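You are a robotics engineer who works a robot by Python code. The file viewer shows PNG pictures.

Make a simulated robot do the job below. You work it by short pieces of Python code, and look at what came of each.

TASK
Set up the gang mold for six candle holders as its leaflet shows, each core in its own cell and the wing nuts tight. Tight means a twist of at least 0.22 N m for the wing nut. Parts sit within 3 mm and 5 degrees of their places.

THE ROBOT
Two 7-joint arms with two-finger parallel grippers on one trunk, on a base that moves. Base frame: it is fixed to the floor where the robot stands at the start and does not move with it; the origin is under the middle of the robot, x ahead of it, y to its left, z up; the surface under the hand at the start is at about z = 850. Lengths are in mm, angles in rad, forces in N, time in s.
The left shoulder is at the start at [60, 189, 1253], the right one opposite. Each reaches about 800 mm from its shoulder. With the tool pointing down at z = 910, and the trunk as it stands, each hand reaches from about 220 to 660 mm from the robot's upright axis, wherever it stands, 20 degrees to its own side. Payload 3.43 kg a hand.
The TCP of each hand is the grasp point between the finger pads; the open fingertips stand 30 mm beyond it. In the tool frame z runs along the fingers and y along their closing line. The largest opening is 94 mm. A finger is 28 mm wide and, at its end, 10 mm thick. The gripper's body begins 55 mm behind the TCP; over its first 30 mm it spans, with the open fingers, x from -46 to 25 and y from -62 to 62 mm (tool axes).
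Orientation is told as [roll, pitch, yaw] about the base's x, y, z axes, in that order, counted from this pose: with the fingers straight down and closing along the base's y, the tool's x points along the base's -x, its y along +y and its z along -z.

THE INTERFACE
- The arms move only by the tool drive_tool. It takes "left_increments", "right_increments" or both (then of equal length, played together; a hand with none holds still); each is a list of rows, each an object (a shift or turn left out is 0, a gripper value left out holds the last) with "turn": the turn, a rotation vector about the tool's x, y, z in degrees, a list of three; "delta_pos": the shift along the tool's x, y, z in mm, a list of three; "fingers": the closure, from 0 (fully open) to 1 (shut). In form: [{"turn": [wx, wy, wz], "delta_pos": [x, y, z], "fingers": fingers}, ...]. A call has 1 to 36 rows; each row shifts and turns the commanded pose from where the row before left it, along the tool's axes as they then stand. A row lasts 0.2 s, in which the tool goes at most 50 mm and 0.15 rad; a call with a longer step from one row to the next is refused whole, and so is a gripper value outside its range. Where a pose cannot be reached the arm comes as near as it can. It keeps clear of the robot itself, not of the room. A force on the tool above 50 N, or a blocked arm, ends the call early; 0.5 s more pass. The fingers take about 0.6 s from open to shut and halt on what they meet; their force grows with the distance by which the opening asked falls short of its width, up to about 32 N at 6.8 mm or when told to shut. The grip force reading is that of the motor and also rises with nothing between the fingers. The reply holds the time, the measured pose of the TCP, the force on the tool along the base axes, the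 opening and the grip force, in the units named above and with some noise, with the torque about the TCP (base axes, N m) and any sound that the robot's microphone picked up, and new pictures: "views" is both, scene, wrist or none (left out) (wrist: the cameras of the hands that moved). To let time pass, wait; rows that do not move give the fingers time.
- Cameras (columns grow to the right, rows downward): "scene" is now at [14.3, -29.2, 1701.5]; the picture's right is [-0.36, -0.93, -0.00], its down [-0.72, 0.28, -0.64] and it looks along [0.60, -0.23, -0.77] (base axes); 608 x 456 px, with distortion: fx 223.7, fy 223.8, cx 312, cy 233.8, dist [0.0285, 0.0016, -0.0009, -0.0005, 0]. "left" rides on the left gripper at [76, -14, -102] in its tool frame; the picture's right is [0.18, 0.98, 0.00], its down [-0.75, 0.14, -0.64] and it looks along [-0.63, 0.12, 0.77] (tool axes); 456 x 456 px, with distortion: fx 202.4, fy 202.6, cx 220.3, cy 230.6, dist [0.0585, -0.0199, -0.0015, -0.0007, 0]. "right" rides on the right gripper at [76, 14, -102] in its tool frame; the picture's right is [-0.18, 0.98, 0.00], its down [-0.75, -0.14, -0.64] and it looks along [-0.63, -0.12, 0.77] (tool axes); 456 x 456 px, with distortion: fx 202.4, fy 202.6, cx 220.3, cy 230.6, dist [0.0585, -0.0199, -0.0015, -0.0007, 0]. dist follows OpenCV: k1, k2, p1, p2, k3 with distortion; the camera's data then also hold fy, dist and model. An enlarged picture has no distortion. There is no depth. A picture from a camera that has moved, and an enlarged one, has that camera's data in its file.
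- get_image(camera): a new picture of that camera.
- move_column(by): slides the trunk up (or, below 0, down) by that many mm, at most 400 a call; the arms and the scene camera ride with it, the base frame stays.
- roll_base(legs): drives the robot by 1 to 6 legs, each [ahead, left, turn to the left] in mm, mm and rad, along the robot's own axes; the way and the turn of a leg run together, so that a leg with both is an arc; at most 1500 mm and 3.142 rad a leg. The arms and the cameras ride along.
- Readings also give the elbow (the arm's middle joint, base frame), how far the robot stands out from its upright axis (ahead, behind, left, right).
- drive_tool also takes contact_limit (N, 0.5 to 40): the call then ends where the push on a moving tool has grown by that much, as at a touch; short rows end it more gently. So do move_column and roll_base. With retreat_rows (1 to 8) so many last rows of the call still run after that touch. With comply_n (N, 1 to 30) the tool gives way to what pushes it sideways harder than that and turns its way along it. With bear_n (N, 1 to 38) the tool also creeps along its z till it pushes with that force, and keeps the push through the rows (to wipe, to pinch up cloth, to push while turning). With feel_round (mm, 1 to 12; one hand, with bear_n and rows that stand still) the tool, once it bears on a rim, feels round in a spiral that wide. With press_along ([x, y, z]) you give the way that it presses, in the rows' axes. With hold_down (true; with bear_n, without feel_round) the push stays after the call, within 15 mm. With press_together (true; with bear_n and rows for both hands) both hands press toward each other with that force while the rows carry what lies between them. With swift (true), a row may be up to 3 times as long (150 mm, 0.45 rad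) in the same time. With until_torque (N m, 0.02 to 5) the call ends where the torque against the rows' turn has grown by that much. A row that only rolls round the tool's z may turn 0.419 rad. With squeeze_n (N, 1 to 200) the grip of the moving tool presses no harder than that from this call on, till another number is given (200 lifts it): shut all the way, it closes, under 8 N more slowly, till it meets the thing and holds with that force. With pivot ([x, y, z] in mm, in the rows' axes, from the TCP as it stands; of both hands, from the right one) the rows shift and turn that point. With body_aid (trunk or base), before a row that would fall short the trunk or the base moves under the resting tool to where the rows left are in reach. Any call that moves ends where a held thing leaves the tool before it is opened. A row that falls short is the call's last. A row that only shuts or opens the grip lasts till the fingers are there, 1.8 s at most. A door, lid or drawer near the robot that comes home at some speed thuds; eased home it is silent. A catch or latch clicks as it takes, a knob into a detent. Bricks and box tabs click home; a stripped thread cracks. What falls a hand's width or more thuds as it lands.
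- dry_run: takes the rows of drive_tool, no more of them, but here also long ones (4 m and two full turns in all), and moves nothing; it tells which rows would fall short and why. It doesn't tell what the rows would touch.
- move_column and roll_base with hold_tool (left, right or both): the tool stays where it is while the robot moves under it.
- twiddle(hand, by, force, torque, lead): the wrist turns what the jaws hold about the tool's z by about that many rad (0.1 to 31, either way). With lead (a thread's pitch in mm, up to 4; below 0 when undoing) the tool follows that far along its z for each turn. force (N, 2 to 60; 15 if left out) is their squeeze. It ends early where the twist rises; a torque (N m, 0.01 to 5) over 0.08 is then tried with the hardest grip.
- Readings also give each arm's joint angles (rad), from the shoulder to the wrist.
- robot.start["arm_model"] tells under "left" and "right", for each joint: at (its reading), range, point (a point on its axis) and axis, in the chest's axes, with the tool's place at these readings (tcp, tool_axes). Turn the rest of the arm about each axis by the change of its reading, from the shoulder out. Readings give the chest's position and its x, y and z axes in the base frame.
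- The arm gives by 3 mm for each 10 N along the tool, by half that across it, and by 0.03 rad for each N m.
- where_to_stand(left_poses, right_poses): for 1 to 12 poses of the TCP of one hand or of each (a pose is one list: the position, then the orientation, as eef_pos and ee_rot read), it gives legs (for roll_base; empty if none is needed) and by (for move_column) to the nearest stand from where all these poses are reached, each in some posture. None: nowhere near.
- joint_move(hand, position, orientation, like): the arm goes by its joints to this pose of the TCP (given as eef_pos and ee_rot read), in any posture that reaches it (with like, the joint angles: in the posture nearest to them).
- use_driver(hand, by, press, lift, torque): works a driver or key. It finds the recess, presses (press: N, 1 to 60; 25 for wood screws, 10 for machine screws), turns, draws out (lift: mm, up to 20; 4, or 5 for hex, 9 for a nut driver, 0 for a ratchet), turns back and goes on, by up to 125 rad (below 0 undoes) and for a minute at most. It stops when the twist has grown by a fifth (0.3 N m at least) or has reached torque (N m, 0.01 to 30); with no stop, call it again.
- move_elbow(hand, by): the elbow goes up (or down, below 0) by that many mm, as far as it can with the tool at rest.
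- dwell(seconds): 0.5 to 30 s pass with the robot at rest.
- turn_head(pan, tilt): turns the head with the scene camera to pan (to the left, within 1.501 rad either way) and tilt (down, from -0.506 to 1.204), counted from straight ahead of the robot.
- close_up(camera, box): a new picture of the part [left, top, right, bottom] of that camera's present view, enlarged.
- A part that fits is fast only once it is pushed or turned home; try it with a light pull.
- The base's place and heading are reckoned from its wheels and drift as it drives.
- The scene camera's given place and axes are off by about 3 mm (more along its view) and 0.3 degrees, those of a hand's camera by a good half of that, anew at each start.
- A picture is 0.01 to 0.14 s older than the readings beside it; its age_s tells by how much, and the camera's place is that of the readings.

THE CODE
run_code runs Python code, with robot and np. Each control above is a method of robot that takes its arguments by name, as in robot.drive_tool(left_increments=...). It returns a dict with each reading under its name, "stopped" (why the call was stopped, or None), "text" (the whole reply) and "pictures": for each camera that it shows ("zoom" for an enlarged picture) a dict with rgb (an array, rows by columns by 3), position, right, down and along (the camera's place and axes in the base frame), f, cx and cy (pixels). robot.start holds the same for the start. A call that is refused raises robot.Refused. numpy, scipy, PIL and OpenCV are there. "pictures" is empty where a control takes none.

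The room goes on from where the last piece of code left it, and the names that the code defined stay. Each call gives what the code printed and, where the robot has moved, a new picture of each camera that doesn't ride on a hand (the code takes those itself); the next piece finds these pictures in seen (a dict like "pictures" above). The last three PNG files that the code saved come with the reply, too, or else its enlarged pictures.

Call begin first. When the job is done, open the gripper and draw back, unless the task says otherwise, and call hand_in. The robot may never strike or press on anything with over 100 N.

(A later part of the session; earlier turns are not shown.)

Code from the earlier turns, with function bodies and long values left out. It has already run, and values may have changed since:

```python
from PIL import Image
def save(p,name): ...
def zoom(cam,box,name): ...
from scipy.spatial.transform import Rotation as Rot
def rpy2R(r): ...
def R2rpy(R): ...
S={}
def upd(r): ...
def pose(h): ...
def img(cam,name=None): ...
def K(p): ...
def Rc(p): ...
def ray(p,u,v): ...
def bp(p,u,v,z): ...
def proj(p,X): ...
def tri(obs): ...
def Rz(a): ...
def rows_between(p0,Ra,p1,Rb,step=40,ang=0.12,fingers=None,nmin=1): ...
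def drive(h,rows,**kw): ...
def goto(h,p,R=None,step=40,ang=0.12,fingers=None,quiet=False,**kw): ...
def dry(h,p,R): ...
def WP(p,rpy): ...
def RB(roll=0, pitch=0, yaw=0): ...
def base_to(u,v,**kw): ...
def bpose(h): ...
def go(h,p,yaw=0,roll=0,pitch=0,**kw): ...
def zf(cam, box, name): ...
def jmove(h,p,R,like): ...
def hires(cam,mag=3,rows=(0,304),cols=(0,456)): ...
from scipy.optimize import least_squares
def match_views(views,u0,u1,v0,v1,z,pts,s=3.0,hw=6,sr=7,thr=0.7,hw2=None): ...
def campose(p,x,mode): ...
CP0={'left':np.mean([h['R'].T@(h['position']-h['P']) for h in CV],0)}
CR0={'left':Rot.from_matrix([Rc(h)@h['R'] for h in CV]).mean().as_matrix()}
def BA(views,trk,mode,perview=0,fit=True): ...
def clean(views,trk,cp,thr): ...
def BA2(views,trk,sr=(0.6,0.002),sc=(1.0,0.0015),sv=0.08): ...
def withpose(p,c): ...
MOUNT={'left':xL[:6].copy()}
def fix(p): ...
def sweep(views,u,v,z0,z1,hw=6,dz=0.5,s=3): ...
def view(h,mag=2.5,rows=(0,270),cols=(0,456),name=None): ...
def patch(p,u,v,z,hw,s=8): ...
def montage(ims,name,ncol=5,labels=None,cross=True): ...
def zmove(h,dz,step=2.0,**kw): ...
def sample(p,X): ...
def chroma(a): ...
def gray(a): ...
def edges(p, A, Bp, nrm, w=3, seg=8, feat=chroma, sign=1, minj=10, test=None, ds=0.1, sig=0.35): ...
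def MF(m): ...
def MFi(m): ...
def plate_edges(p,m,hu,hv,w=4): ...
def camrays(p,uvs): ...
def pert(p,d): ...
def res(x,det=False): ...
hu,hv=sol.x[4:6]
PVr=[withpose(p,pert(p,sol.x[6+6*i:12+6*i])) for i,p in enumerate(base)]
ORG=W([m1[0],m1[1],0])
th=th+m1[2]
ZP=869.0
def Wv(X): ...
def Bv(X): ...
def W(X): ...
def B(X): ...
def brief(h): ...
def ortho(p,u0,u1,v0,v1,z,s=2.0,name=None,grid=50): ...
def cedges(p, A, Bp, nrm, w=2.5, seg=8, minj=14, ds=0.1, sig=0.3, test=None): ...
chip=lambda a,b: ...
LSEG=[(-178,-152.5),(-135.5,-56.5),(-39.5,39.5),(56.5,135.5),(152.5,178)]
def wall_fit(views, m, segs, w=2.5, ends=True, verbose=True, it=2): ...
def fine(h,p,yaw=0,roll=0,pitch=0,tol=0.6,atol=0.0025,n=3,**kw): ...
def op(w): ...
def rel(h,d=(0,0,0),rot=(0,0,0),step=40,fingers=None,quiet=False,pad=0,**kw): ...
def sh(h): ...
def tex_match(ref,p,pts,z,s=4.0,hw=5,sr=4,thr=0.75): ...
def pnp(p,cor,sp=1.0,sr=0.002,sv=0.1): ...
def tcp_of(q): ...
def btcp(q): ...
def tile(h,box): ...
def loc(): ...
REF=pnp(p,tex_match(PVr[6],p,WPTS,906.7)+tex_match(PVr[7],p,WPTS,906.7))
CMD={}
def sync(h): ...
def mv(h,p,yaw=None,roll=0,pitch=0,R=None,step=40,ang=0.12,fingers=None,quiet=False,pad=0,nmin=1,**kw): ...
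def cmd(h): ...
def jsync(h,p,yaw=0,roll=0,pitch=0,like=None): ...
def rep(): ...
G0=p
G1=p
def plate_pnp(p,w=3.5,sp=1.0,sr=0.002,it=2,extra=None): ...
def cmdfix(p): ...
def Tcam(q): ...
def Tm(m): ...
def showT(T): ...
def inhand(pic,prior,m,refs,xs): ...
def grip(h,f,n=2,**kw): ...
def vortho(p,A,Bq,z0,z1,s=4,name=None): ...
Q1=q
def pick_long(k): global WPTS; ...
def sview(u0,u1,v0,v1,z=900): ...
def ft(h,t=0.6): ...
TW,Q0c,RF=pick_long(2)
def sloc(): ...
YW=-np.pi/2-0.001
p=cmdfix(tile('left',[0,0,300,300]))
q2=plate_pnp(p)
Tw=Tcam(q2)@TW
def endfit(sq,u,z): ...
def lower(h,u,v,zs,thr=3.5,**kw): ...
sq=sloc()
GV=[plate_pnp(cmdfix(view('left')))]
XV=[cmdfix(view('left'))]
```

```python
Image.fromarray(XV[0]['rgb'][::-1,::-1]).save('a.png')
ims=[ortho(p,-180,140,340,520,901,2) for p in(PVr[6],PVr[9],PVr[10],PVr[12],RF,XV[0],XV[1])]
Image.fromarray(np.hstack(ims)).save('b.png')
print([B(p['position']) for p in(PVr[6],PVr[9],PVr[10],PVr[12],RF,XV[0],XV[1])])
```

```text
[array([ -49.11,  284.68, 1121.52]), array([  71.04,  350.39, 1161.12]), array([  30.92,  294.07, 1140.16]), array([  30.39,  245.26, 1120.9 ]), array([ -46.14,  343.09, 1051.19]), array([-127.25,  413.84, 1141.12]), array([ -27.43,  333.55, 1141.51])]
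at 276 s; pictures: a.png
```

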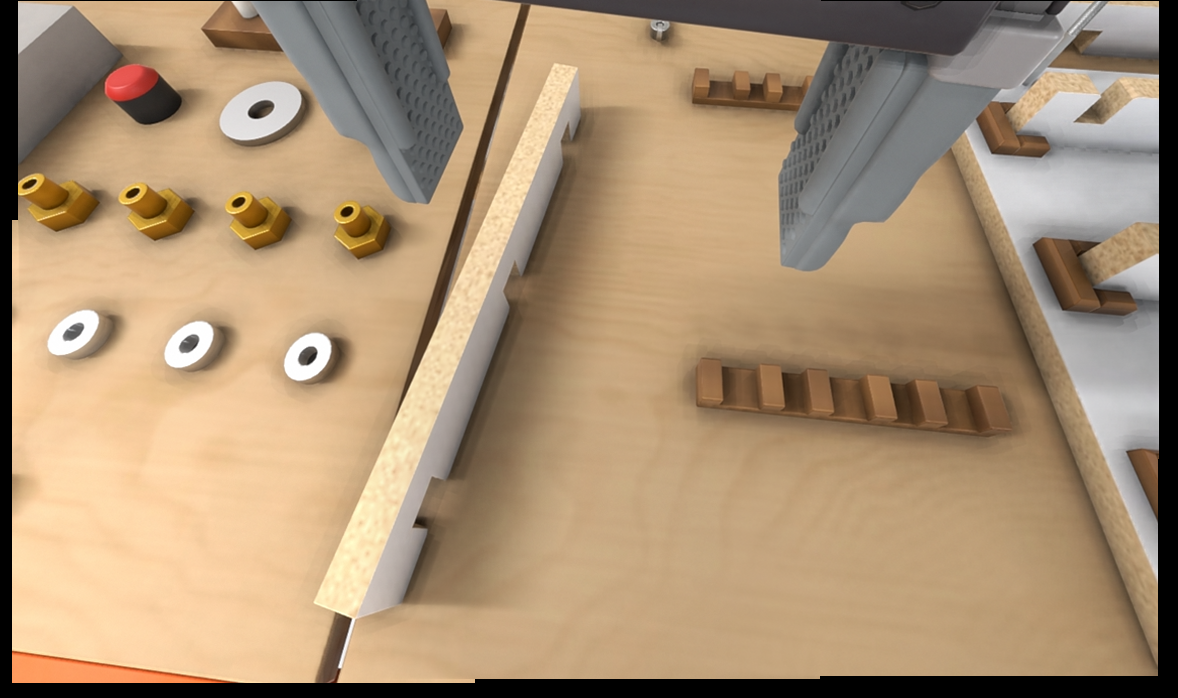

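View /workdir/runs/start0/b.png

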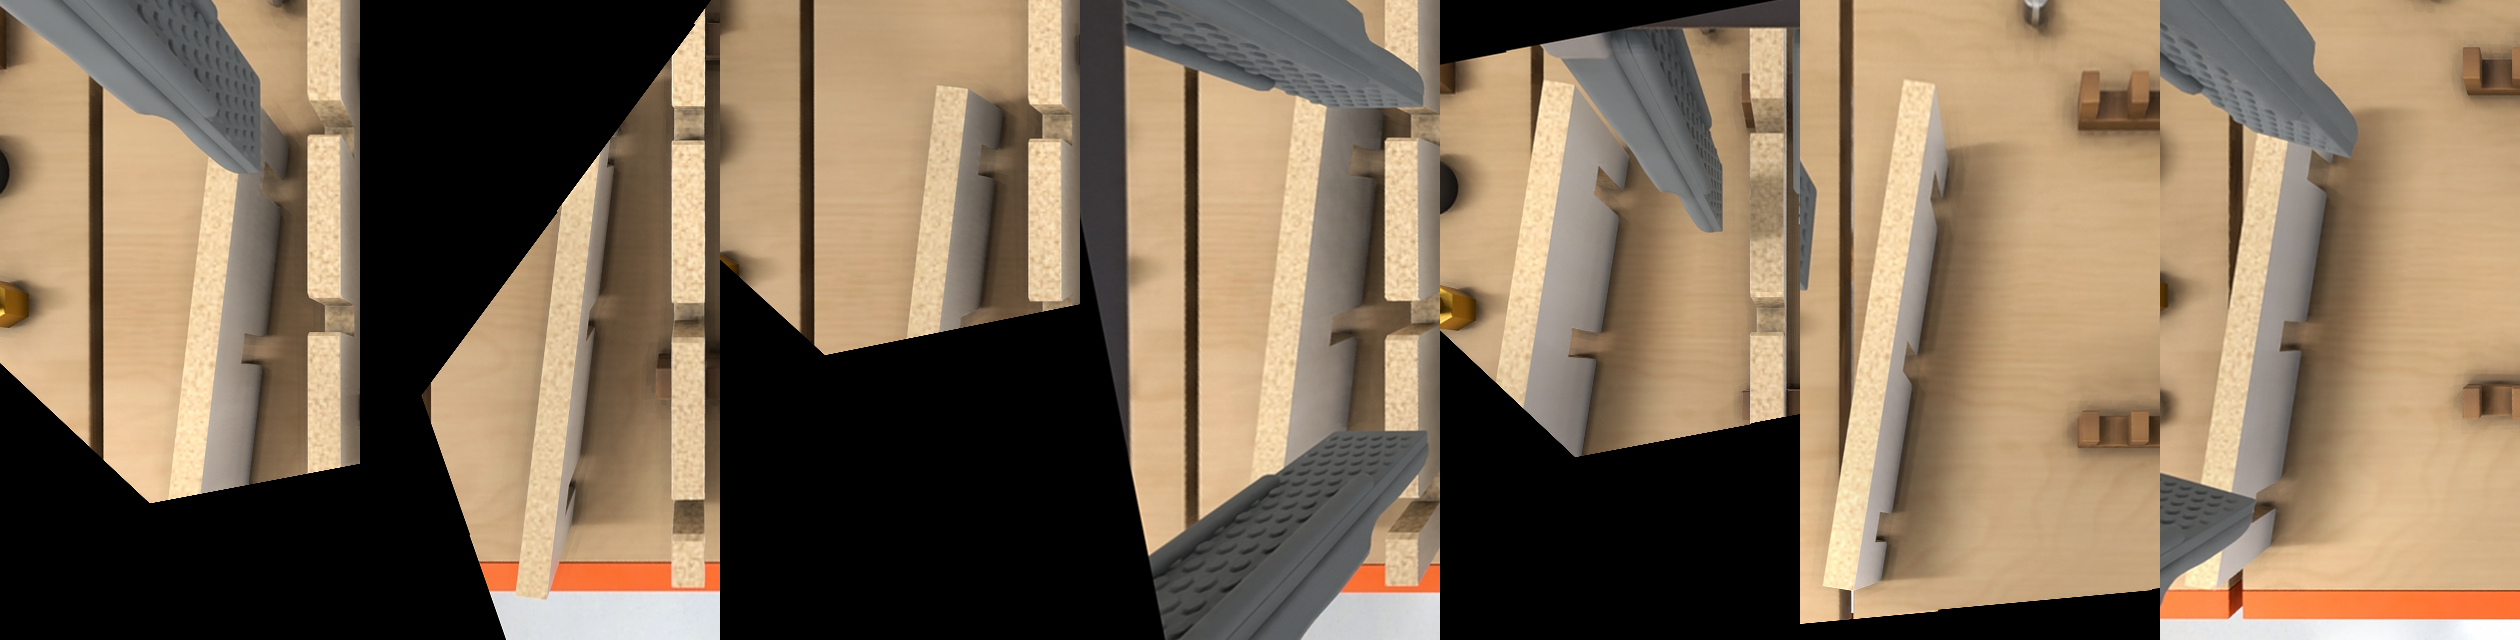

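```python
upd(robot.dwell(seconds=3));pn=cmdfix(view('left'))
L=[REF,fix(G0),fix(G1),Q1,RF,XV[1],pn]
ims=[ortho(p,-180,140,340,520,901,1.0) for p in L]
Image.fromarray(np.hstack(ims)).save('a.png')
import glob,os
print(len(glob.glob('*')),sorted(glob.glob('*'),key=os.path.getmtime)[:12])
```

```text
6 ['now.json', 'printed.txt', 'c.png', 'b.png', 'pics', 'a.png']
at 279 s; pictures: scene, a.png
```

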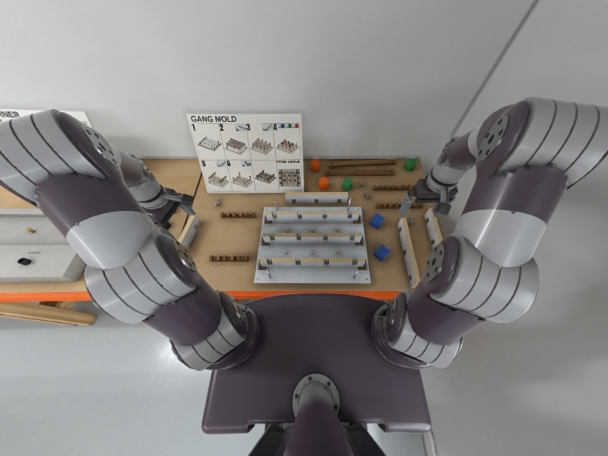

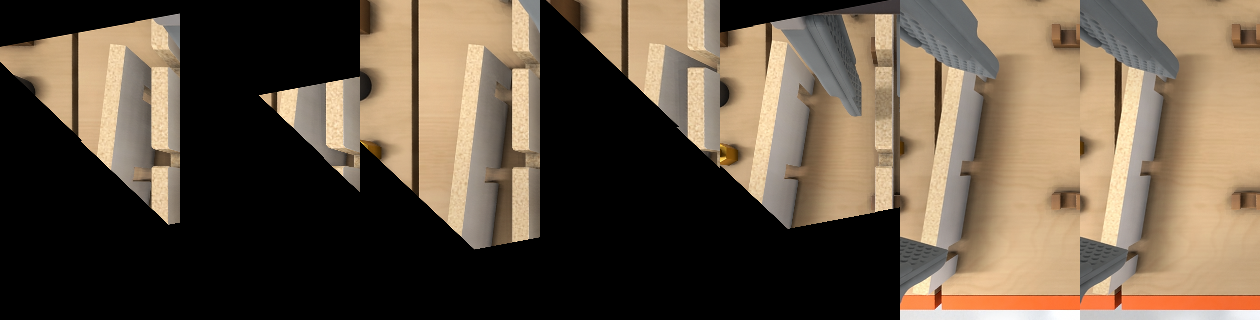

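```python
mv('left',[-30,470,1030],-0.14);XV.append(cmdfix(view('left')))
print(sweep(XV,-30,479,890,910,4),sweep(XV,-90,487,890,910,4),sweep(XV,20,472,890,910,4))
CL=127.3
for p in XV: wall_fit([p],[-27,479,-0.14,901],[(-CL,CL)],w=4)
ortho(XV[2],-180,140,420,540,901,3,'a.png',grid=20);
m=wall_fit([XV[0]],[-27,479,-0.14,901],[(-CL,CL)],w=4)
F=MF(m);vortho(XV[1],B(F([-140,-8,0]))[:2],B(F([140,-8,0]))[:2],840,910,4,'b.png');
```

```text
left uvz [ -32.5  469.8 1030.1] rpy [0.001, 0.002, -0.1391] F [ 0.21 -0.07 -0.1 ] T [0.01 0.03 0.  ] w 94.2 g 0.1 stop None
(894.0, 0.64) (895.5, 0.91) (897.5, 0.5)
wall [-27.35 480.88] -0.1592 extra half w,l [-0.15  0.99] n 62 2 res [0.02 0.07]
wall [-28.53 480.02] -0.159 extra half w,l [-0.11  0.  ] n 46 1 res [0.03 0.08]
wall [-25.87 482.38] -0.1595 extra half w,l [-0.11  0.  ] n 58 1 res [0.01 0.03]
wall [-27.35 480.88] -0.1592 extra half w,l [-0.15  0.99] n 62 2 res [0.02 0.07]
at 283 s; pictures: scene, a.png, b.png
```

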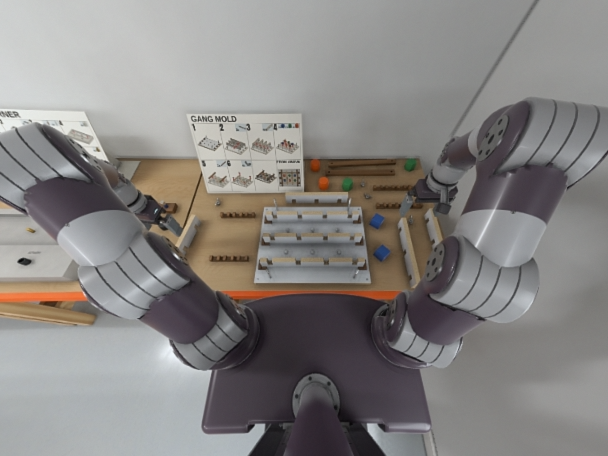

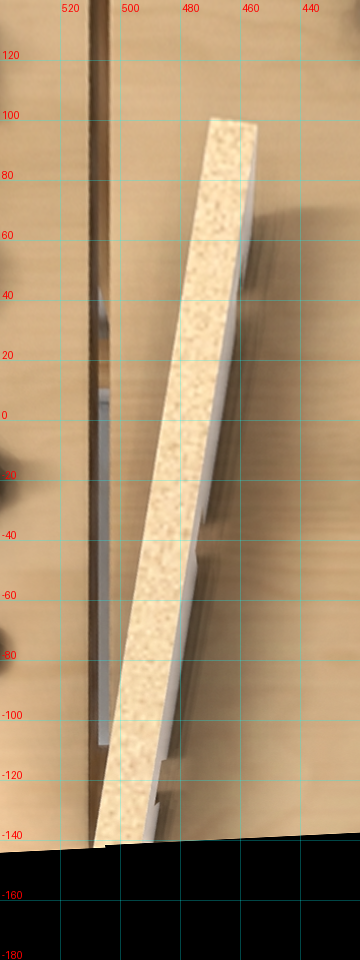

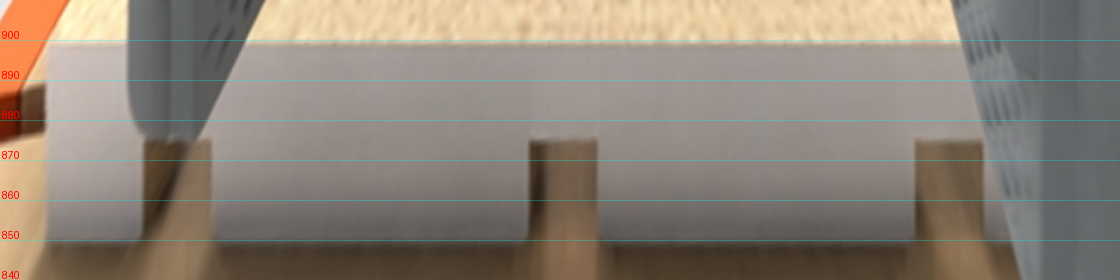

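```python
CL=128.2;CSEG=[(-CL,CL)]
def pick_cross(h,m,refs,off=30,zt=900.5,bias=(0,0),lift=1025):
    m=np.array(m,float);F=MF(m);g=B(F([off,0,0]))[:2];yaw=m[2]
    pts=[B(F([x,0,0]))[:2] for x in range(-120,121,8)]
    mv(h,[*g,975],yaw+0.02,quiet=True,fingers=op(36))
    mv(h,[*g,950],yaw,quiet=True,pad=2)
    p=cmdfix(view(h));ref=pnp(p,sum([tex_match(r_,p,pts,m[3],hw=4.5,sr=5) for r_ in refs],[]));a,b=btcp(ref);print('ref',ref['fit'],a,b*1000,'want',g)
    if ref['fit'][0]<8 or np.linalg.norm(a[:2]-g)>4: print('NOT FOUND');save(p,'a.png');return None
    t=[*(2*g-a[:2]),zt-4]
    r=mv(h,t,yaw,step=8,contact_limit=5)
    if r['stopped']: return None
    p=cmdfix(tile(h,[80,0,380,280]));q0=pnp(p,tex_match(ref,p,pts,m[3],hw=4));print(q0['fit'],btcp(q0))
    grip(h,op(21));grip(h,1.0,3)
    mv(h,[t[0],t[1],920],yaw,step=8)
    mv(h,[t[0],t[1],lift],yaw,step=20,pad=2)
    gq=view(h,name='a.png');T=inhand(gq,q0,m,[ref],[off+x for x in range(-84,-15,6)]);print(showT(Tcam(q0)@T),m)
    return T,q0,ref
m=wall_fit([XV[0]],[-27.3,480.9,-0.159,900.5],CSEG);M1=m
TW,Q0c,RF=pick_cross('left',m,[XV[0]])
```

```text
wall [-27.14 481.02] -0.1592 extra half w,l [-0.13  0.35] n 62 2 res [0.02 0.07]
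ref (20, 0.024) [ -0.29 476.04 949.4 ] [  -1.73    0.63 -157.18] want [  2.48 476.26]
left uvz [  2.3  475.57 898.3 ] rpy [-0.001, 0.0, -0.1581] F [-0.14 -0.    0.1 ] T [ 0.01 -0.04  0.02] w 36.0 g 0.0 stop None
(13, 0.035) (array([  2.83, 475.39, 897.34]), array([-0.  ,  0.  , -0.16]))
left uvz [  2.22 475.92 898.3 ] rpy [-0.003, 0.001, -0.1581] F [ 0.17 -1.27 -0.1 ] T [-0.01 -0.   -0.01] w 21.2 g 0.0 stop None
left uvz [  2.15 475.85 898.2 ] rpy [-0.004, 0.001, -0.1581] F [ 0.22 -0.49  0.4 ] T [-0.05 -0.14 -0.06] w 19.7 g 31.9 stop None
left uvz [  2.87 475.44 919.4 ] rpy [-0.003, 0.001, -0.1581] F [ 0.35  0.08 -1.4 ] T [ 0.04 -0.02 -0.02] w 19.7 g 31.9 stop None
left uvz [   3.5   475.53 1026.2 ] rpy [-0.003, 0.001, -0.1581] F [-0.07  0.07 -1.8 ] T [ 0.   -0.06  0.  ] w 19.7 g 32.1 stop None
inhand fit (24, 0.022)
(array([-27.05, 480.6 , 900.49]), array([  -0.57,   -0.58, -157.96])) [-27.14 481.02  -0.16 900.5 ]
at 292 s; pictures: scene, a.png
```

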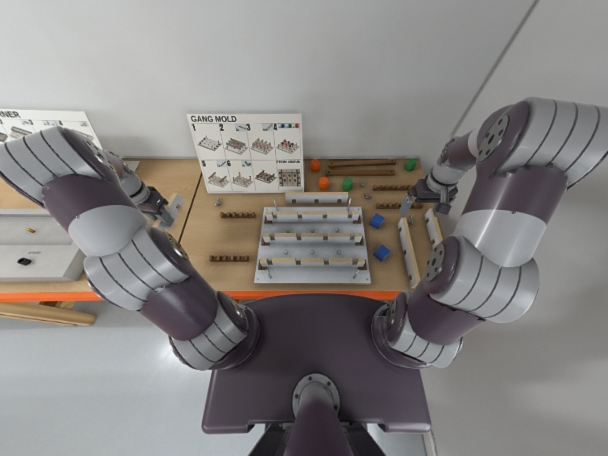

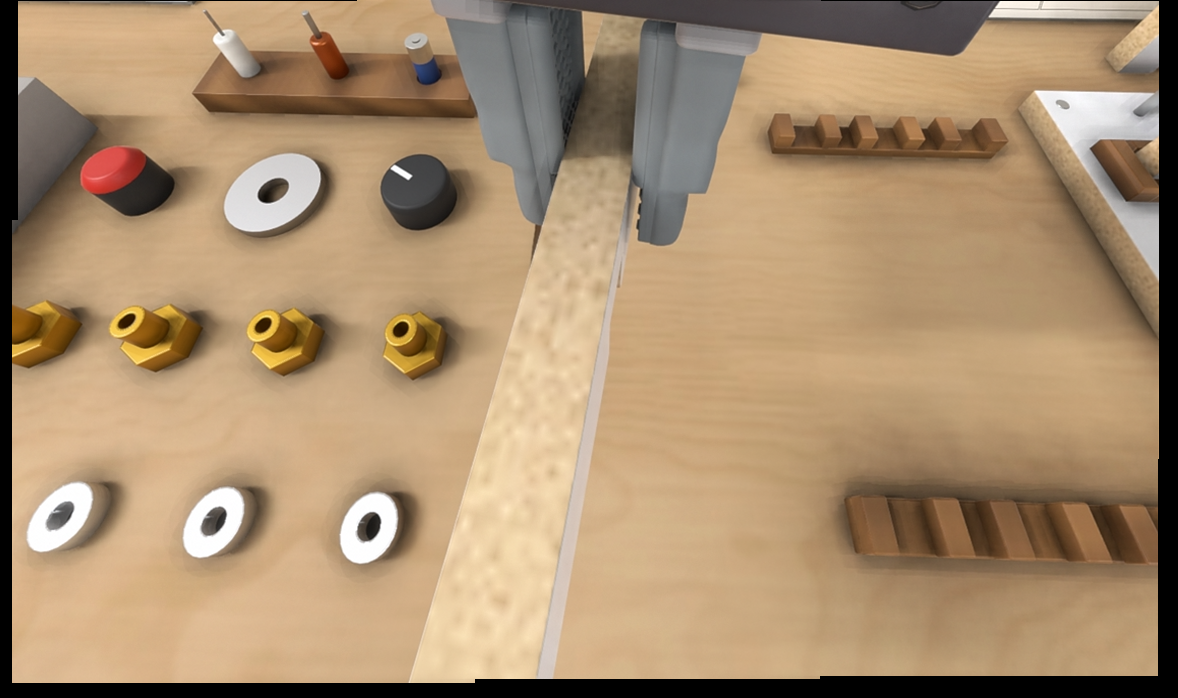

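```python
print(S['right_joint angles']);brief('right')
jsync('right',[20,-300,1060])
RV=[]
for pp,yaw in [([0,-100,1060],0),([20,-60,1080],0.8),([0,-100,1060],np.pi/2),([0,-20,1080],-np.pi/2),([-20,-10,1070],0),([0,0,1050],np.pi/2)]:
    mv('right',pp,yaw,quiet=True,pad=1);p=view('right');p['cmd']=CMD['right'];RV.append(p);print(S['right_joint angles'])
CP0['right']=np.mean([h['R'].T@(h['position']-h['P']) for h in RV],0)
CR0['right']=Rot.from_matrix([Rc(h)@h['R'] for h in RV]).mean().as_matrix();MOUNT['right']=np.zeros(6);print(CP0)
RVq=[plate_pnp(plate_pnp(fix(p),w=7,sp=2,sr=0.004),sp=2,sr=0.004) for p in RV]
for p,q in zip(RV,RVq): print(q['fit'],btcp(q)[0]-B(p['cmd'][0]))
Image.fromarray(RV[2]['rgb'][::-1,::-1]).save('a.png')
```

```text
[0.387, 0.288, 0.412, 1.7, 0.002, 0.738, -0.38]
right uvz [  20.86 -339.37 1052.6 ] rpy [0.0, -0.004, -0.0011] F [-0.47 -0.93  0.1 ] T [-0.02 -0.02  0.  ] w 94.0 g 0.0 stop None
right uvz [  19.44 -300.15 1060.8 ] rpy [-0.002, -0.004, -0.0011] F [-1.08  0.89  0.1 ] T [ 0.04 -0.06  0.02] w 94.0 g 0.0 stop None
[0.288, 0.236, 0.415, 1.745, 0.002, 0.74, -0.281]
[-0.272, 0.169, 0.442, 1.822, -0.002, 0.703, 0.283]
[-0.358, 0.246, 0.377, 1.691, -0.003, 0.829, -0.431]
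[-0.267, 0.169, 0.443, 1.817, 0.005, 0.712, -1.299]
[-0.473, 0.239, 0.391, 1.693, -0.002, 0.822, 2.053]
[-0.524, 0.206, 0.422, 1.744, -0.003, 0.77, 0.539]
[-0.518, 0.3, 0.426, 1.662, 0.0, 0.752, -1.045]
{'left': array([  76.38,  -14.05, -101.28]), 'right': array([  75.61,   14.59, -103.25])}
({(0, 1): 31, (0, -1): 0, (1, 1): 4, (1, -1): 29}, 0.027) [-4.26  1.47 -0.03]
({(0, 1): 37, (0, -1): 19, (1, 1): 9, (1, -1): 18}, 0.018) [-4.08 -2.8   1.31]
({(0, 1): 25, (0, -1): 21, (1, 1): 0, (1, -1): 27}, 0.01) [-1.76 -6.07  0.92]
({(0, 1): 23, (0, -1): 23, (1, 1): 0, (1, -1): 15}, 0.014) [ 2.77  3.7  -0.63]
({(0, 1): 25, (0, -1): 8, (1, 1): 17, (1, -1): 19}, 0.043) [-3.79  1.34 -0.33]
({(0, 1): 23, (0, -1): 21, (1, 1): 6, (1, -1): 0}, 0.012) [-1.49 -5.55  0.06]
at 316 s; pictures: scene, a.png
```

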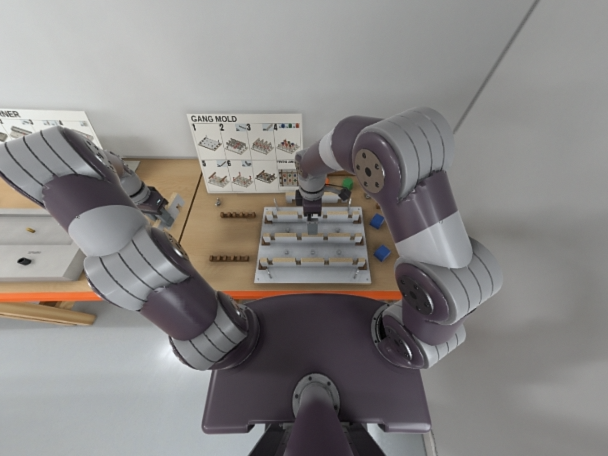

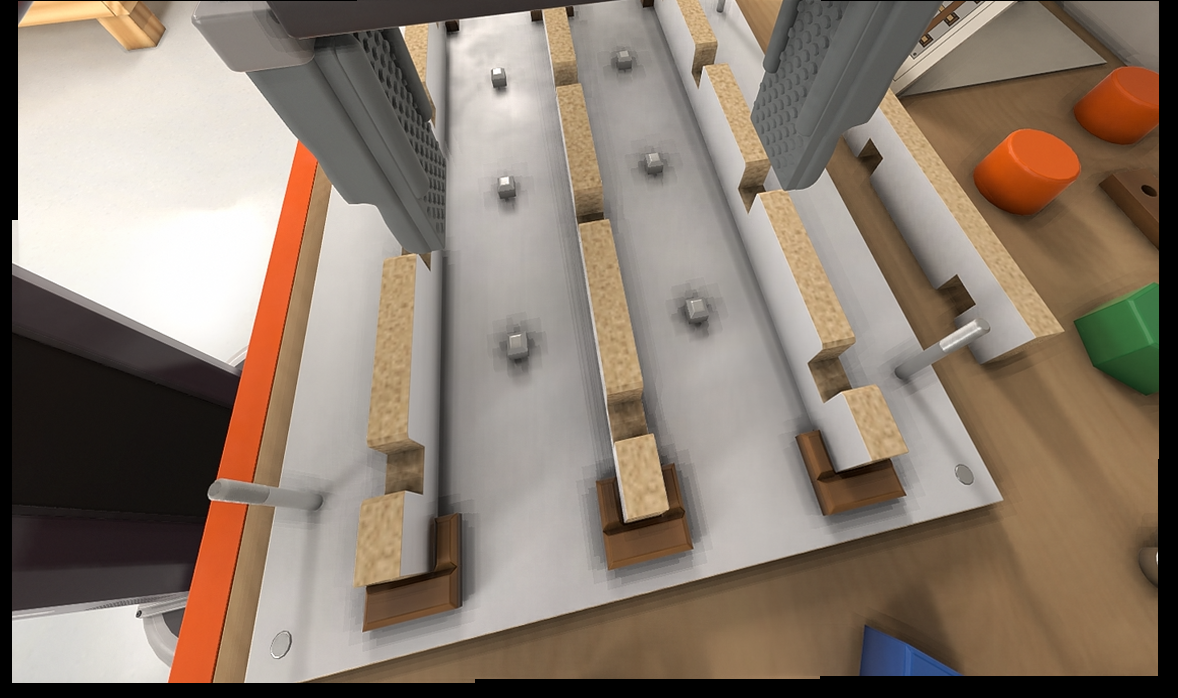

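```python
def plate_obs(q,w=1.5):
    e=[]
    for ax,sg in((0,1),(0,-1),(1,1),(1,-1)):
        if ax==0: A,Bq,n=[sg*hu,-hv+4,ZP],[sg*hu,hv-4,ZP],[sg,0,0]
        else: A,Bq,n=[-hu+4,sg*hv,ZP],[hu-4,sg*hv,ZP],[0,sg,0]
        for X in edges(q,W(A),W(Bq),Wv(n),w=w,seg=10,feat=gray,sign=-1,minj=12,test=lambda a,b:gray(a)>115 and chroma(a)<10 and chroma(b)>14): e.append((ax,sg,proj(q,X)[0]))
    return e
def jointBA(V,trk,sp=1.0,sr=0.003):
    E=[plate_obs(q) for q in V];n=len(V)
    ED=[(camrays(p,[x[2] for x in e]),np.array([x[0] for x in e],int),np.array([x[1] for x in e])) for p,e in zip(V,E)]
    idx=[np.array([i for i,_ in tr]) for _,tr in trk]
    dirs=[np.array([camrays(V[i],uv)[0] for i,uv in tr]) for _,tr in trk];dirs=[d/np.linalg.norm(d,axis=1)[:,None] for d in dirs]
    def res(x,det=False):
        cp=[pert(p,x[6*i:6*i+6]) for i,p in enumerate(V)];Cs=np.array([c[0] for c in cp]);Rs=np.array([c[1] for c in cp]);o=[];Xs=[];oe=[]
        for ii,d in zip(idx,dirs):
            w=np.einsum('nji,nj->ni',Rs[ii],d);M=np.eye(3)-w[:,:,None]*w[:,None,:]
            X=np.linalg.solve(M.sum(0),np.einsum('nij,nj->i',M,Cs[ii]));Xs.append(X);o.append(np.einsum('nij,nj->ni',M,X-Cs[ii]).ravel())
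        for (C,Rm),(d,ax,sg) in zip(cp,ED):
            if len(ax)==0: continue
            w=d@Rm;X=C+w*((ZP-C[2])/w[:,2])[:,None];Y=(X-ORG)@Rz(th);oe.append(Y[np.arange(len(ax)),ax]*sg-np.where(ax==0,hu,hv))
        o=np.concatenate(o);oe=np.concatenate(oe)
        if det: return o,oe,np.array([B(X) for X in Xs]),cp
        return np.r_[o/0.06,oe/0.12,(x.reshape(-1,6)/np.repeat([sp,sr],3)).ravel()]
    s=least_squares(res,np.zeros(6*n),loss='soft_l1',x_scale=np.tile([1,1,1,.003,.003,.003],n),max_nfev=25)
    o,oe,Xs,cp=res(s.x,True);print('res',np.median(np.abs(o)).round(3),np.median(np.abs(oe)).round(3))
    return [withpose(p,c) for p,c in zip(V,cp)],Xs
GP=[(u,v) for u in(96,0,-96) for v in [-165,165]+[c+d for c in(-96,0,96) for d in(-30,-18,-6,6,18,30)]]
V=GV+RVq
trk=match_views(V,-130,130,-200,200,919.3,GP,hw=4.5,hw2=6,sr=3,thr=0.78);print(len(trk),np.bincount([i for t in trk for i,_ in t[1]]))
GR,Xs=jointBA(V,trk)
for u in(96,0,-96):
    s=Xs[np.abs(Xs[:,0]-u)<10];print(u,np.median(s[:,2]).round(2),np.polyfit(s[:,1],s[:,2],1))
def fit_mount(h,raws,qs):
    def res(x):
        o=[]
        for p,q in zip(raws,qs):
            a=campose(p,x,'read');c=campose(dict(p,P=p['cmd'][0],R=p['cmd'][1]),x,'read') if 'cmd' in p else a
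            C=0.4*a[0]+0.6*c[0];o+=list((C+x[6:9]-q['position'])/0.5)+list(Rot.from_matrix(a[1]@Rc(q).T).as_rotvec()/0.0015)
        return np.r_[o,x[6:8]/1.0,x[8]/0.01]
    s=least_squares(res,np.zeros(9),x_scale=[1,1,1,.003,.003,.003,1,1,1]);print(h,s.x*[1,1,1,1e3,1e3,1e3,1,1,1],Bv(s.x[6:]));print(res(s.x)[:-3].reshape(-1,6)*[.5,.5,.5,1.5,1.5,1.5]);return s.x[:6]
MOUNT['right']=fit_mount('right',RV,GR[3:])
```

```text
60 [38 43 52 42 48 41 41 52 42]
res 0.011 0.029
96 919.56 [ -0.   919.56]
0 919.57 [ -0.   919.57]
-96 919.65 [  0.   919.64]
right [ 0.55 -3.61 -3.66  1.06 -2.75  0.87 -0.11 -0.6  -0.  ] [ 0.36 -0.49 -0.  ]
[[ 0.02 -0.04  0.54 -0.42  0.81 -1.61]
 [-0.    0.22 -0.99 -0.34  0.1   0.87]
 [ 0.11  0.46 -0.48  0.62  0.05  0.55]
 [ 0.1  -0.08  0.36  1.09  0.17  1.25]
 [-0.3   0.    0.46 -0.02  0.07  0.23]
 [ 0.11 -0.41  0.11 -0.93 -1.2  -1.28]]
at 316 s; pictures: none, as the robot has not moved
```

```python
ZT=919.6
LWM={u:wall_fit(GR,[u,0.5,-np.pi/2,ZT],LSEG,w=1.5) for u in(96,0,-96)}
def notch_v(views,u,vc):
    out=[]
    for p in views:
        C=B(p['position'])
        if abs(C[0]-u)<45: continue
        uf=u+7.85*np.sign(C[0]-u);e=[]
        for sg in(1,-1):
            X=cedges(p,W([uf,vc+8.5*sg,899]),W([uf,vc+8.5*sg,912]),Wv([0,sg,0]),w=2,seg=13,test=lambda a,b:chroma(b)<6 and gray(b)>110 and chroma(a)>12)
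            e.append(B(X[0])[1] if X else np.nan)
        if not np.isnan(e).any(): out.append([np.mean(e),e[0]-e[1]])
    return np.median(out,0) if out else None,len(out)
for u in(96,0,-96): print(u,[notch_v(GR,LWM[u][0],vc) for vc in(144,48,-48,-144)])
def mloc(p,w=3.0,refs=None,pts=None,sr=4,prior=True):
    p=cmdfix(p) if prior else p;refs=GR if refs is None else refs;pts=GP if pts is None else pts
    C=np.array(p['position']);rs=sorted(refs,key=lambda r:np.linalg.norm(np.array(r['position'])[:2]-C[:2]))[:3]
    uv=proj(p,[W([u,v,ZT]) for u,v in pts]);H,Wd=p['rgb'].shape[:2];dep=np.array([(W([u,v,ZT])-C)@p['along'] for u,v in pts])
    vis=[pt for pt,x,dd in zip(pts,uv,dep) if 0<x[0]<Wd and 0<x[1]<H and dd>0]
    cor=sum([tex_match(r_,p,vis,ZT,hw=4.5,sr=sr,thr=0.8) for r_ in rs],[]) if vis else []
    q=pnp(p,cor) if len(cor)>=6 else plate_pnp(p,w=w)
    e=plate_obs(q)
    if len(cor)<6: return q
    X=np.array([c[0] for c in cor]);d=camrays(p,[c[1] for c in cor]);de=camrays(p,[x[2] for x in e]);ax=np.array([x[0] for x in e],int);sg=np.array([x[1] for x in e])
    def res(x):
        Cc,Rm=pert(q,x);c=(X-Cc)@Rm.T;o=(c[:,:2]-d[:,:2]*c[:,2:]).ravel()/0.06
        if len(e):
            w_=de@Rm;Y=(Cc+w_*((ZP-Cc[2])/w_[:,2])[:,None]-ORG)@Rz(th);o=np.r_[o,(Y[np.arange(len(e)),ax]*sg-np.where(ax==0,hu,hv))/0.15]
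        return np.r_[o,x[:3]/1,x[3:]/0.002]
    s=least_squares(res,np.zeros(6),loss='cauchy',x_scale=[1,1,1,.003,.003,.003])
    o=withpose(q,pert(q,s.x));o['fit']=(len(cor),len(e),round(float(np.median(np.abs(res(s.x)[:2*len(cor)]))*0.06),3));return o
mv('right',[0,-120,1060],np.pi/2,quiet=True)
mv('left',[30,300,1030],0.02,quiet=True)
mv('left',[30,144.5,1030],0,pad=1)
q=mloc(view('left',name='a.png'));print(q['fit'],btcp(q));print(showT(Tcam(q)@TW))
```

```text
wall [96.02  0.27] -1.5703 extra half w,l [-0.2  -0.49] n 408 43 res [0.05 0.12]
wall [-0.3   0.76] -1.5704 extra half w,l [-0.15 -0.3 ] n 476 51 res [0.05 0.11]
wall [-96.58   0.03] -1.5706 extra half w,l [-0.13 -0.43] n 380 40 res [0.04 0.09]
96 [(array([144.73,  16.93]), 2), (array([48.46, 16.94]), 7), (array([-47.83,  16.86]), 6), (array([-144.05,   16.99]), 4)]
0 [(array([144.94,  16.86]), 2), (array([48.58, 16.99]), 4), (array([-47.72,  16.95]), 4), (array([-143.86,   16.96]), 3)]
-96 [(array([144.15,  17.04]), 1), (array([47.9 , 16.99]), 1), (array([-48.3 ,  17.12]), 2), (array([-144.58,   17.11]), 1)]
left uvz [  28.47  144.18 1029.  ] rpy [-0.004, 0.002, 0.0049] F [-0.33 -1.07 -1.3 ] T [-0.03 -0.05 -0.04] w 19.7 g 31.9 stop None
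(50, 42, 0.025) (array([  29.05,  143.52, 1031.17]), array([-0.,  0.,  0.]))
(array([  -1.27,  143.86, 1034.4 ]), array([-2.01,  2.3 ,  3.52]))
at 320 s; pictures: scene, a.png
```

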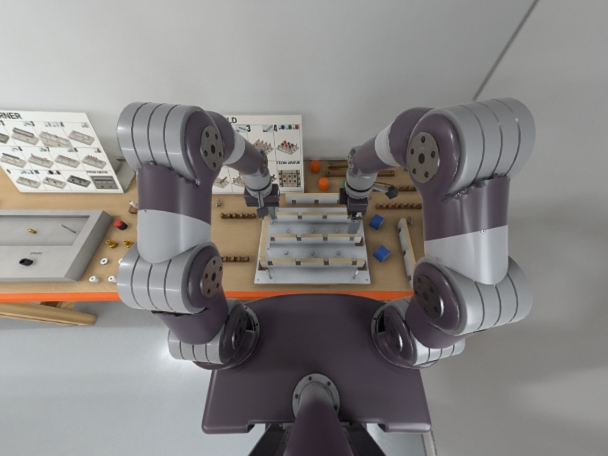

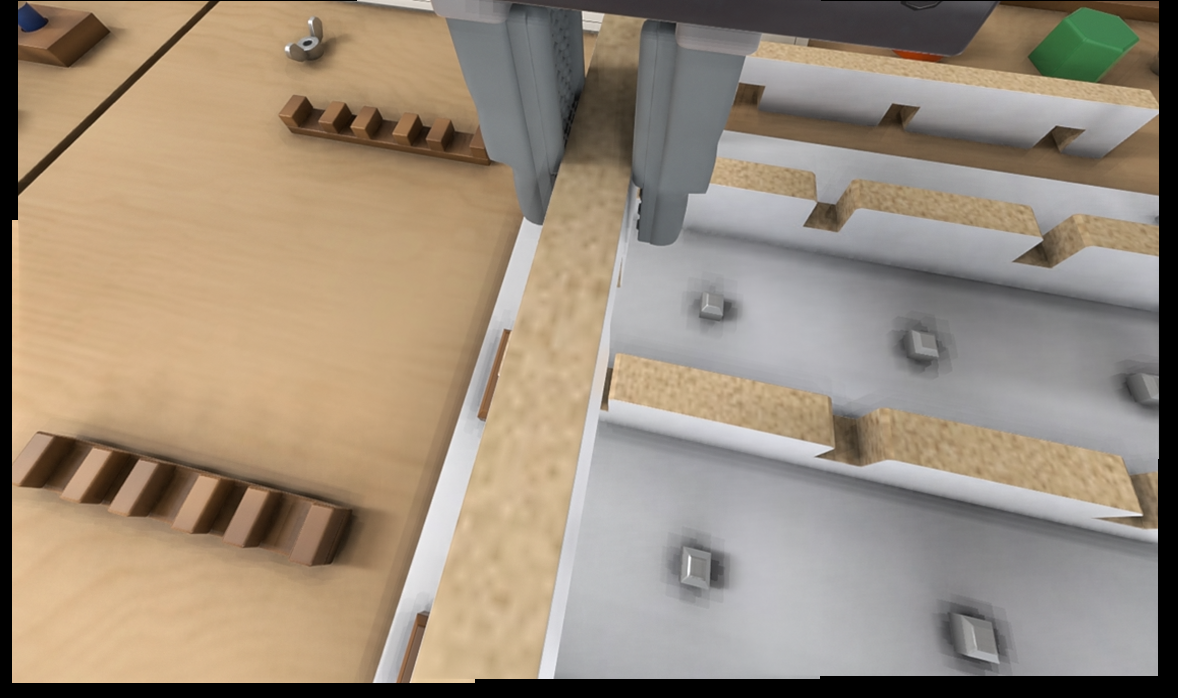

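```python
mv('left',[31,145.2,985],0.02,quiet=True,step=15)
mv('left',[31,145.2,971],0.001,pad=1,step=7)
q=mloc(view('left'));Tw=Tcam(q)@TW;print(q['fit'],showT(Tw))
mv('right',[0,-15,1015],np.pi/2,roll=0.35,pad=1);print(S['right_joint angles'])
qr=mloc(view('right',name='a.png'));print(qr['fit'])
vortho(qr,(-140,Tw[1,3]-7.85),(140,Tw[1,3]-7.85),880,985,4,'b.png');
def notch_u(p,vf,zb,u0=0):
    out=[]
    for uc in(96.3,0,-96.3):
        e=[]
        for sg in(1,-1):
            X=cedges(p,W([u0+uc+8.5*sg,vf,zb+12]),W([u0+uc+8.5*sg,vf,zb+22]),Wv([sg,0,0]),w=3,seg=10,minj=8,test=lambda a,b:chroma(b)<8 and gray(b)>90)
            e.append(B(X[0])[0]-uc if X else np.nan)
        out.append(e)
    return np.array(out)
print(notch_u(qr,Tw[1,3]-7.85,Tw[2,3]-50))
```

```text
left uvz [ 29.38 144.41 972.  ] rpy [-0.002, 0.0, -0.0001] F [ 0.13  0.29 -1.3 ] T [ 0.01 -0.03 -0.01] w 19.7 g 31.7 stop None
(42, 37, 0.033) (array([ -0.75, 144.72, 976.6 ]), array([-1.8 ,  0.23,  1.24]))
right uvz [   0.25  -15.63 1013.3 ] rpy [-0.001, -0.352, 1.5709] F [-0.48 -0.65 -0.2 ] T [-0.06 -0.04 -0.01] w 94.0 g 0.0 stop None
[-0.312, 0.248, 0.609, 1.726, 0.677, 0.546, -1.833]
(72, 47, 0.021)
[[ 8.92   nan]
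 [  nan -8.22]
 [  nan   nan]]
at 326 s; pictures: scene, a.png, b.png
```

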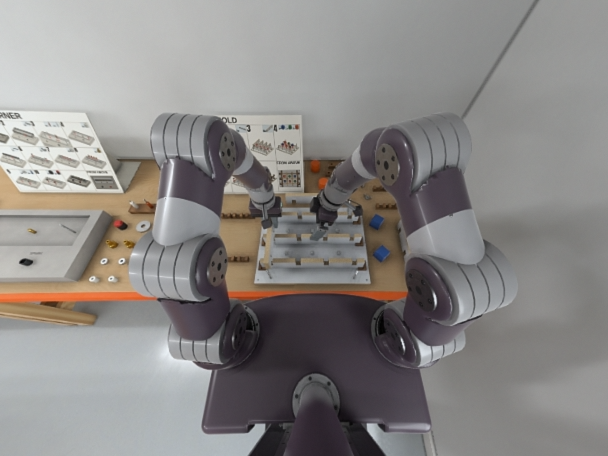

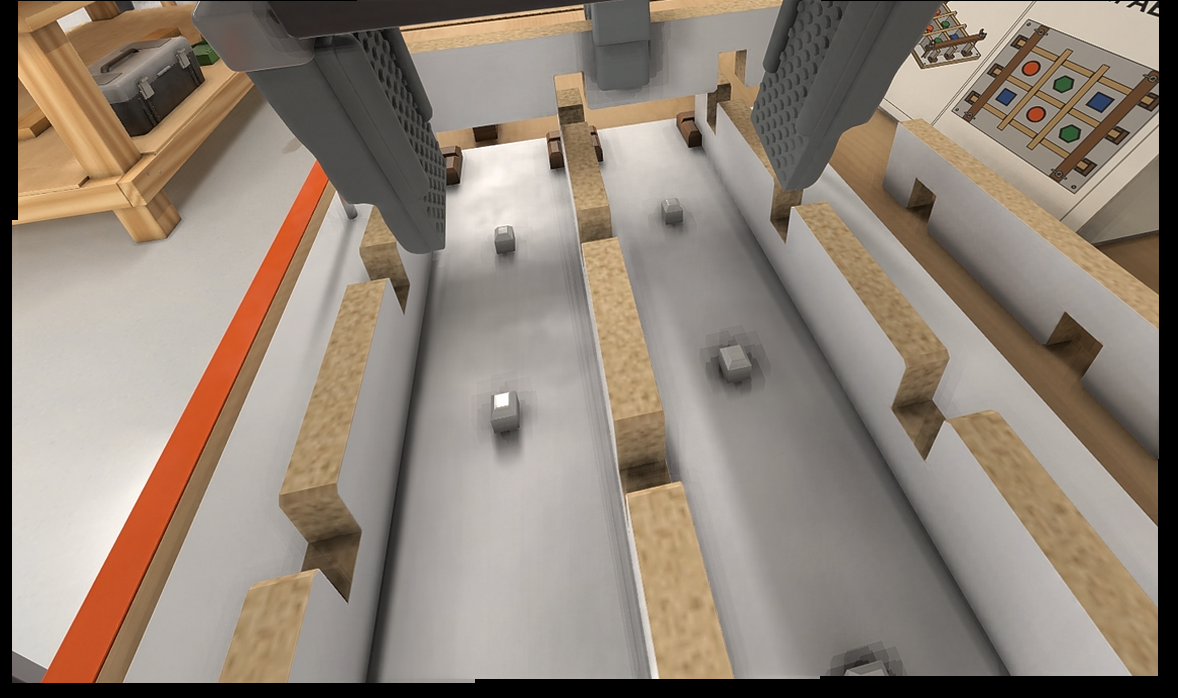

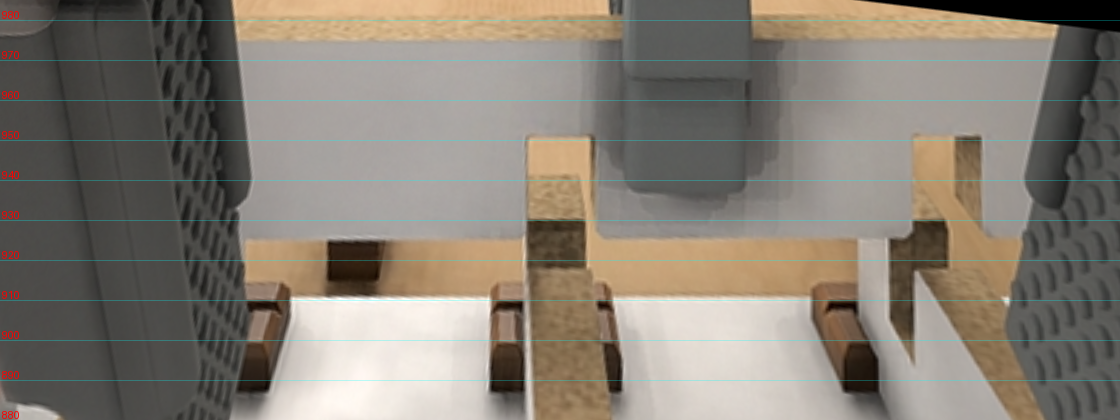

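```python
mv('left',[30.5,145.1,950],step=5,contact_limit=5)
ok=lower('left',30.5,145.1,(944,940,937,932,925,919))
qr=mloc(view('right'));vortho(qr,(-140,144.6-7.85),(140,144.6-7.85),860,965,4,'b.png');
```

```text
left uvz [ 29.38 144.55 951.5 ] rpy [-0.003, 0.0, -0.0001] F [ 0.27  0.57 -1.2 ] T [-0.03 -0.05 -0.02] w 19.7 g 32.1 stop None
944 [ 29.68 143.57 946.2 ] [ 1.03  1.23 -0.1 ] [0.05 0.02 0.01]
940 [ 29.45 144.62 941.1 ] [0.49 0.22 0.  ] [ 0.05 -0.01  0.04]
937 [ 29.38 144.55 938.8 ] [0.04 1.34 0.8 ] [ 0.03 -0.03  0.01]
932 [ 29.01 145.04 933.1 ] [-0.53  1.33  0.4 ] [ 0.06 -0.01  0.  ]
925 [ 28.18 144.17 926.5 ] [-0.14 -0.    0.7 ] [0.04 0.01 0.  ]
919 [ 29.28 145.89 921.3 ] [0.2  0.36 0.2 ] [0.03 0.04 0.02]
at 338 s; pictures: scene, b.png
```

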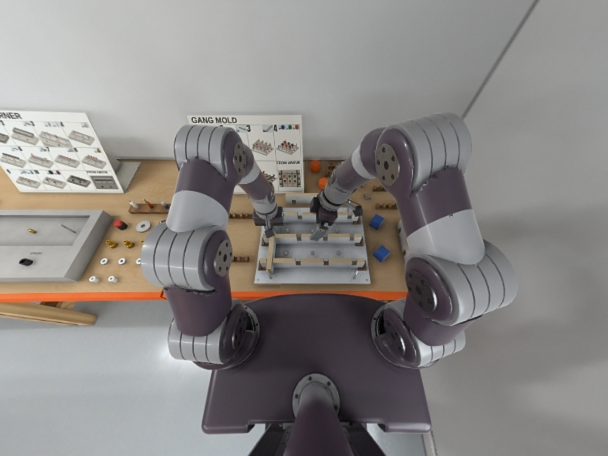

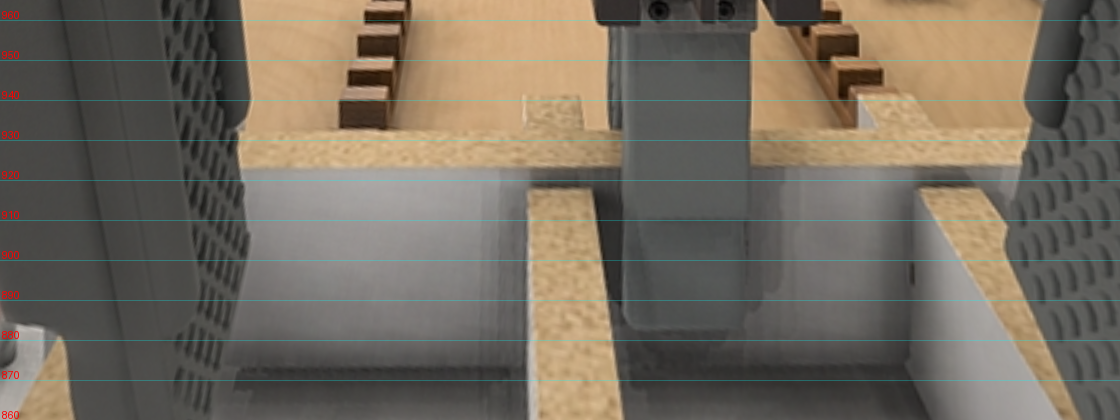

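```python
mv('left',[30.5,145.1,913.5],step=1.2,pad=2)
grip('left',op(40))
mv('left',[30.5,145.1,1010],step=15)
mv('left',[0,260,1060],0,quiet=True)
qr=mloc(view('right'));vortho(qr,(-140,144.6-7.85),(140,144.6-7.85),860,965,4,'b.png');
mv('right',[60,-30,1050],0,quiet=True)
print(dry('right',W([150,-20,1050]),RB()))
mv('right',[150,-20,1050],0,pad=1)
XV=[mloc(view('right',name='a.png'))];print(XV[0]['fit'])
ortho(XV[0],120,330,-200,180,900.5,3,'c.png',grid=20);
```

```text
!! deviation [-1.05 -0.76  4.4 ] [-3.   -0.   -1.14]
left uvz [ 29.45 144.34 917.9 ] rpy [-0.003, 0.0, -0.0001] F [-0.66  1.05  4.4 ] T [ 0.02 -0.27  0.05] w 19.7 g 32.2 stop None
left uvz [ 29.45 144.62 918.1 ] rpy [-0.003, 0.002, -0.0001] F [-0.48 -0.51  0.  ] T [0.01 0.06 0.  ] w 39.9 g 0.2 stop None
left uvz [  28.62  143.76 1011.4 ] rpy [-0.003, 0.0, -0.0001] F [-0.21  0.07  0.1 ] T [-0.05 -0.01 -0.01] w 39.9 g 0.1 stop None
right hand would fall short: row 1 (row 1: joint 6 at its end (1 is at the shoulder); short by 22.0 mm and 0.0 rad; the last pose is in reach with the trunk moved by 50.0 mm; with body_aid the robot looks for a place from which the rows are in reach)
!! deviation [-19.25  -1.83  -0.8 ] [-1.    3.    0.86]
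right uvz [ 130.75  -21.83 1049.2 ] rpy [-0.001, 0.003, 0.0009] F [ 0.42  0.29 -1.1 ] T [ 0.01 -0.01 -0.02] w 94.0 g 0.0 stop None
({(0, 1): 0, (0, -1): 0, (1, 1): 0, (1, -1): 12}, 0.014)
at 350 s; pictures: scene, b.png, a.png, c.png
```

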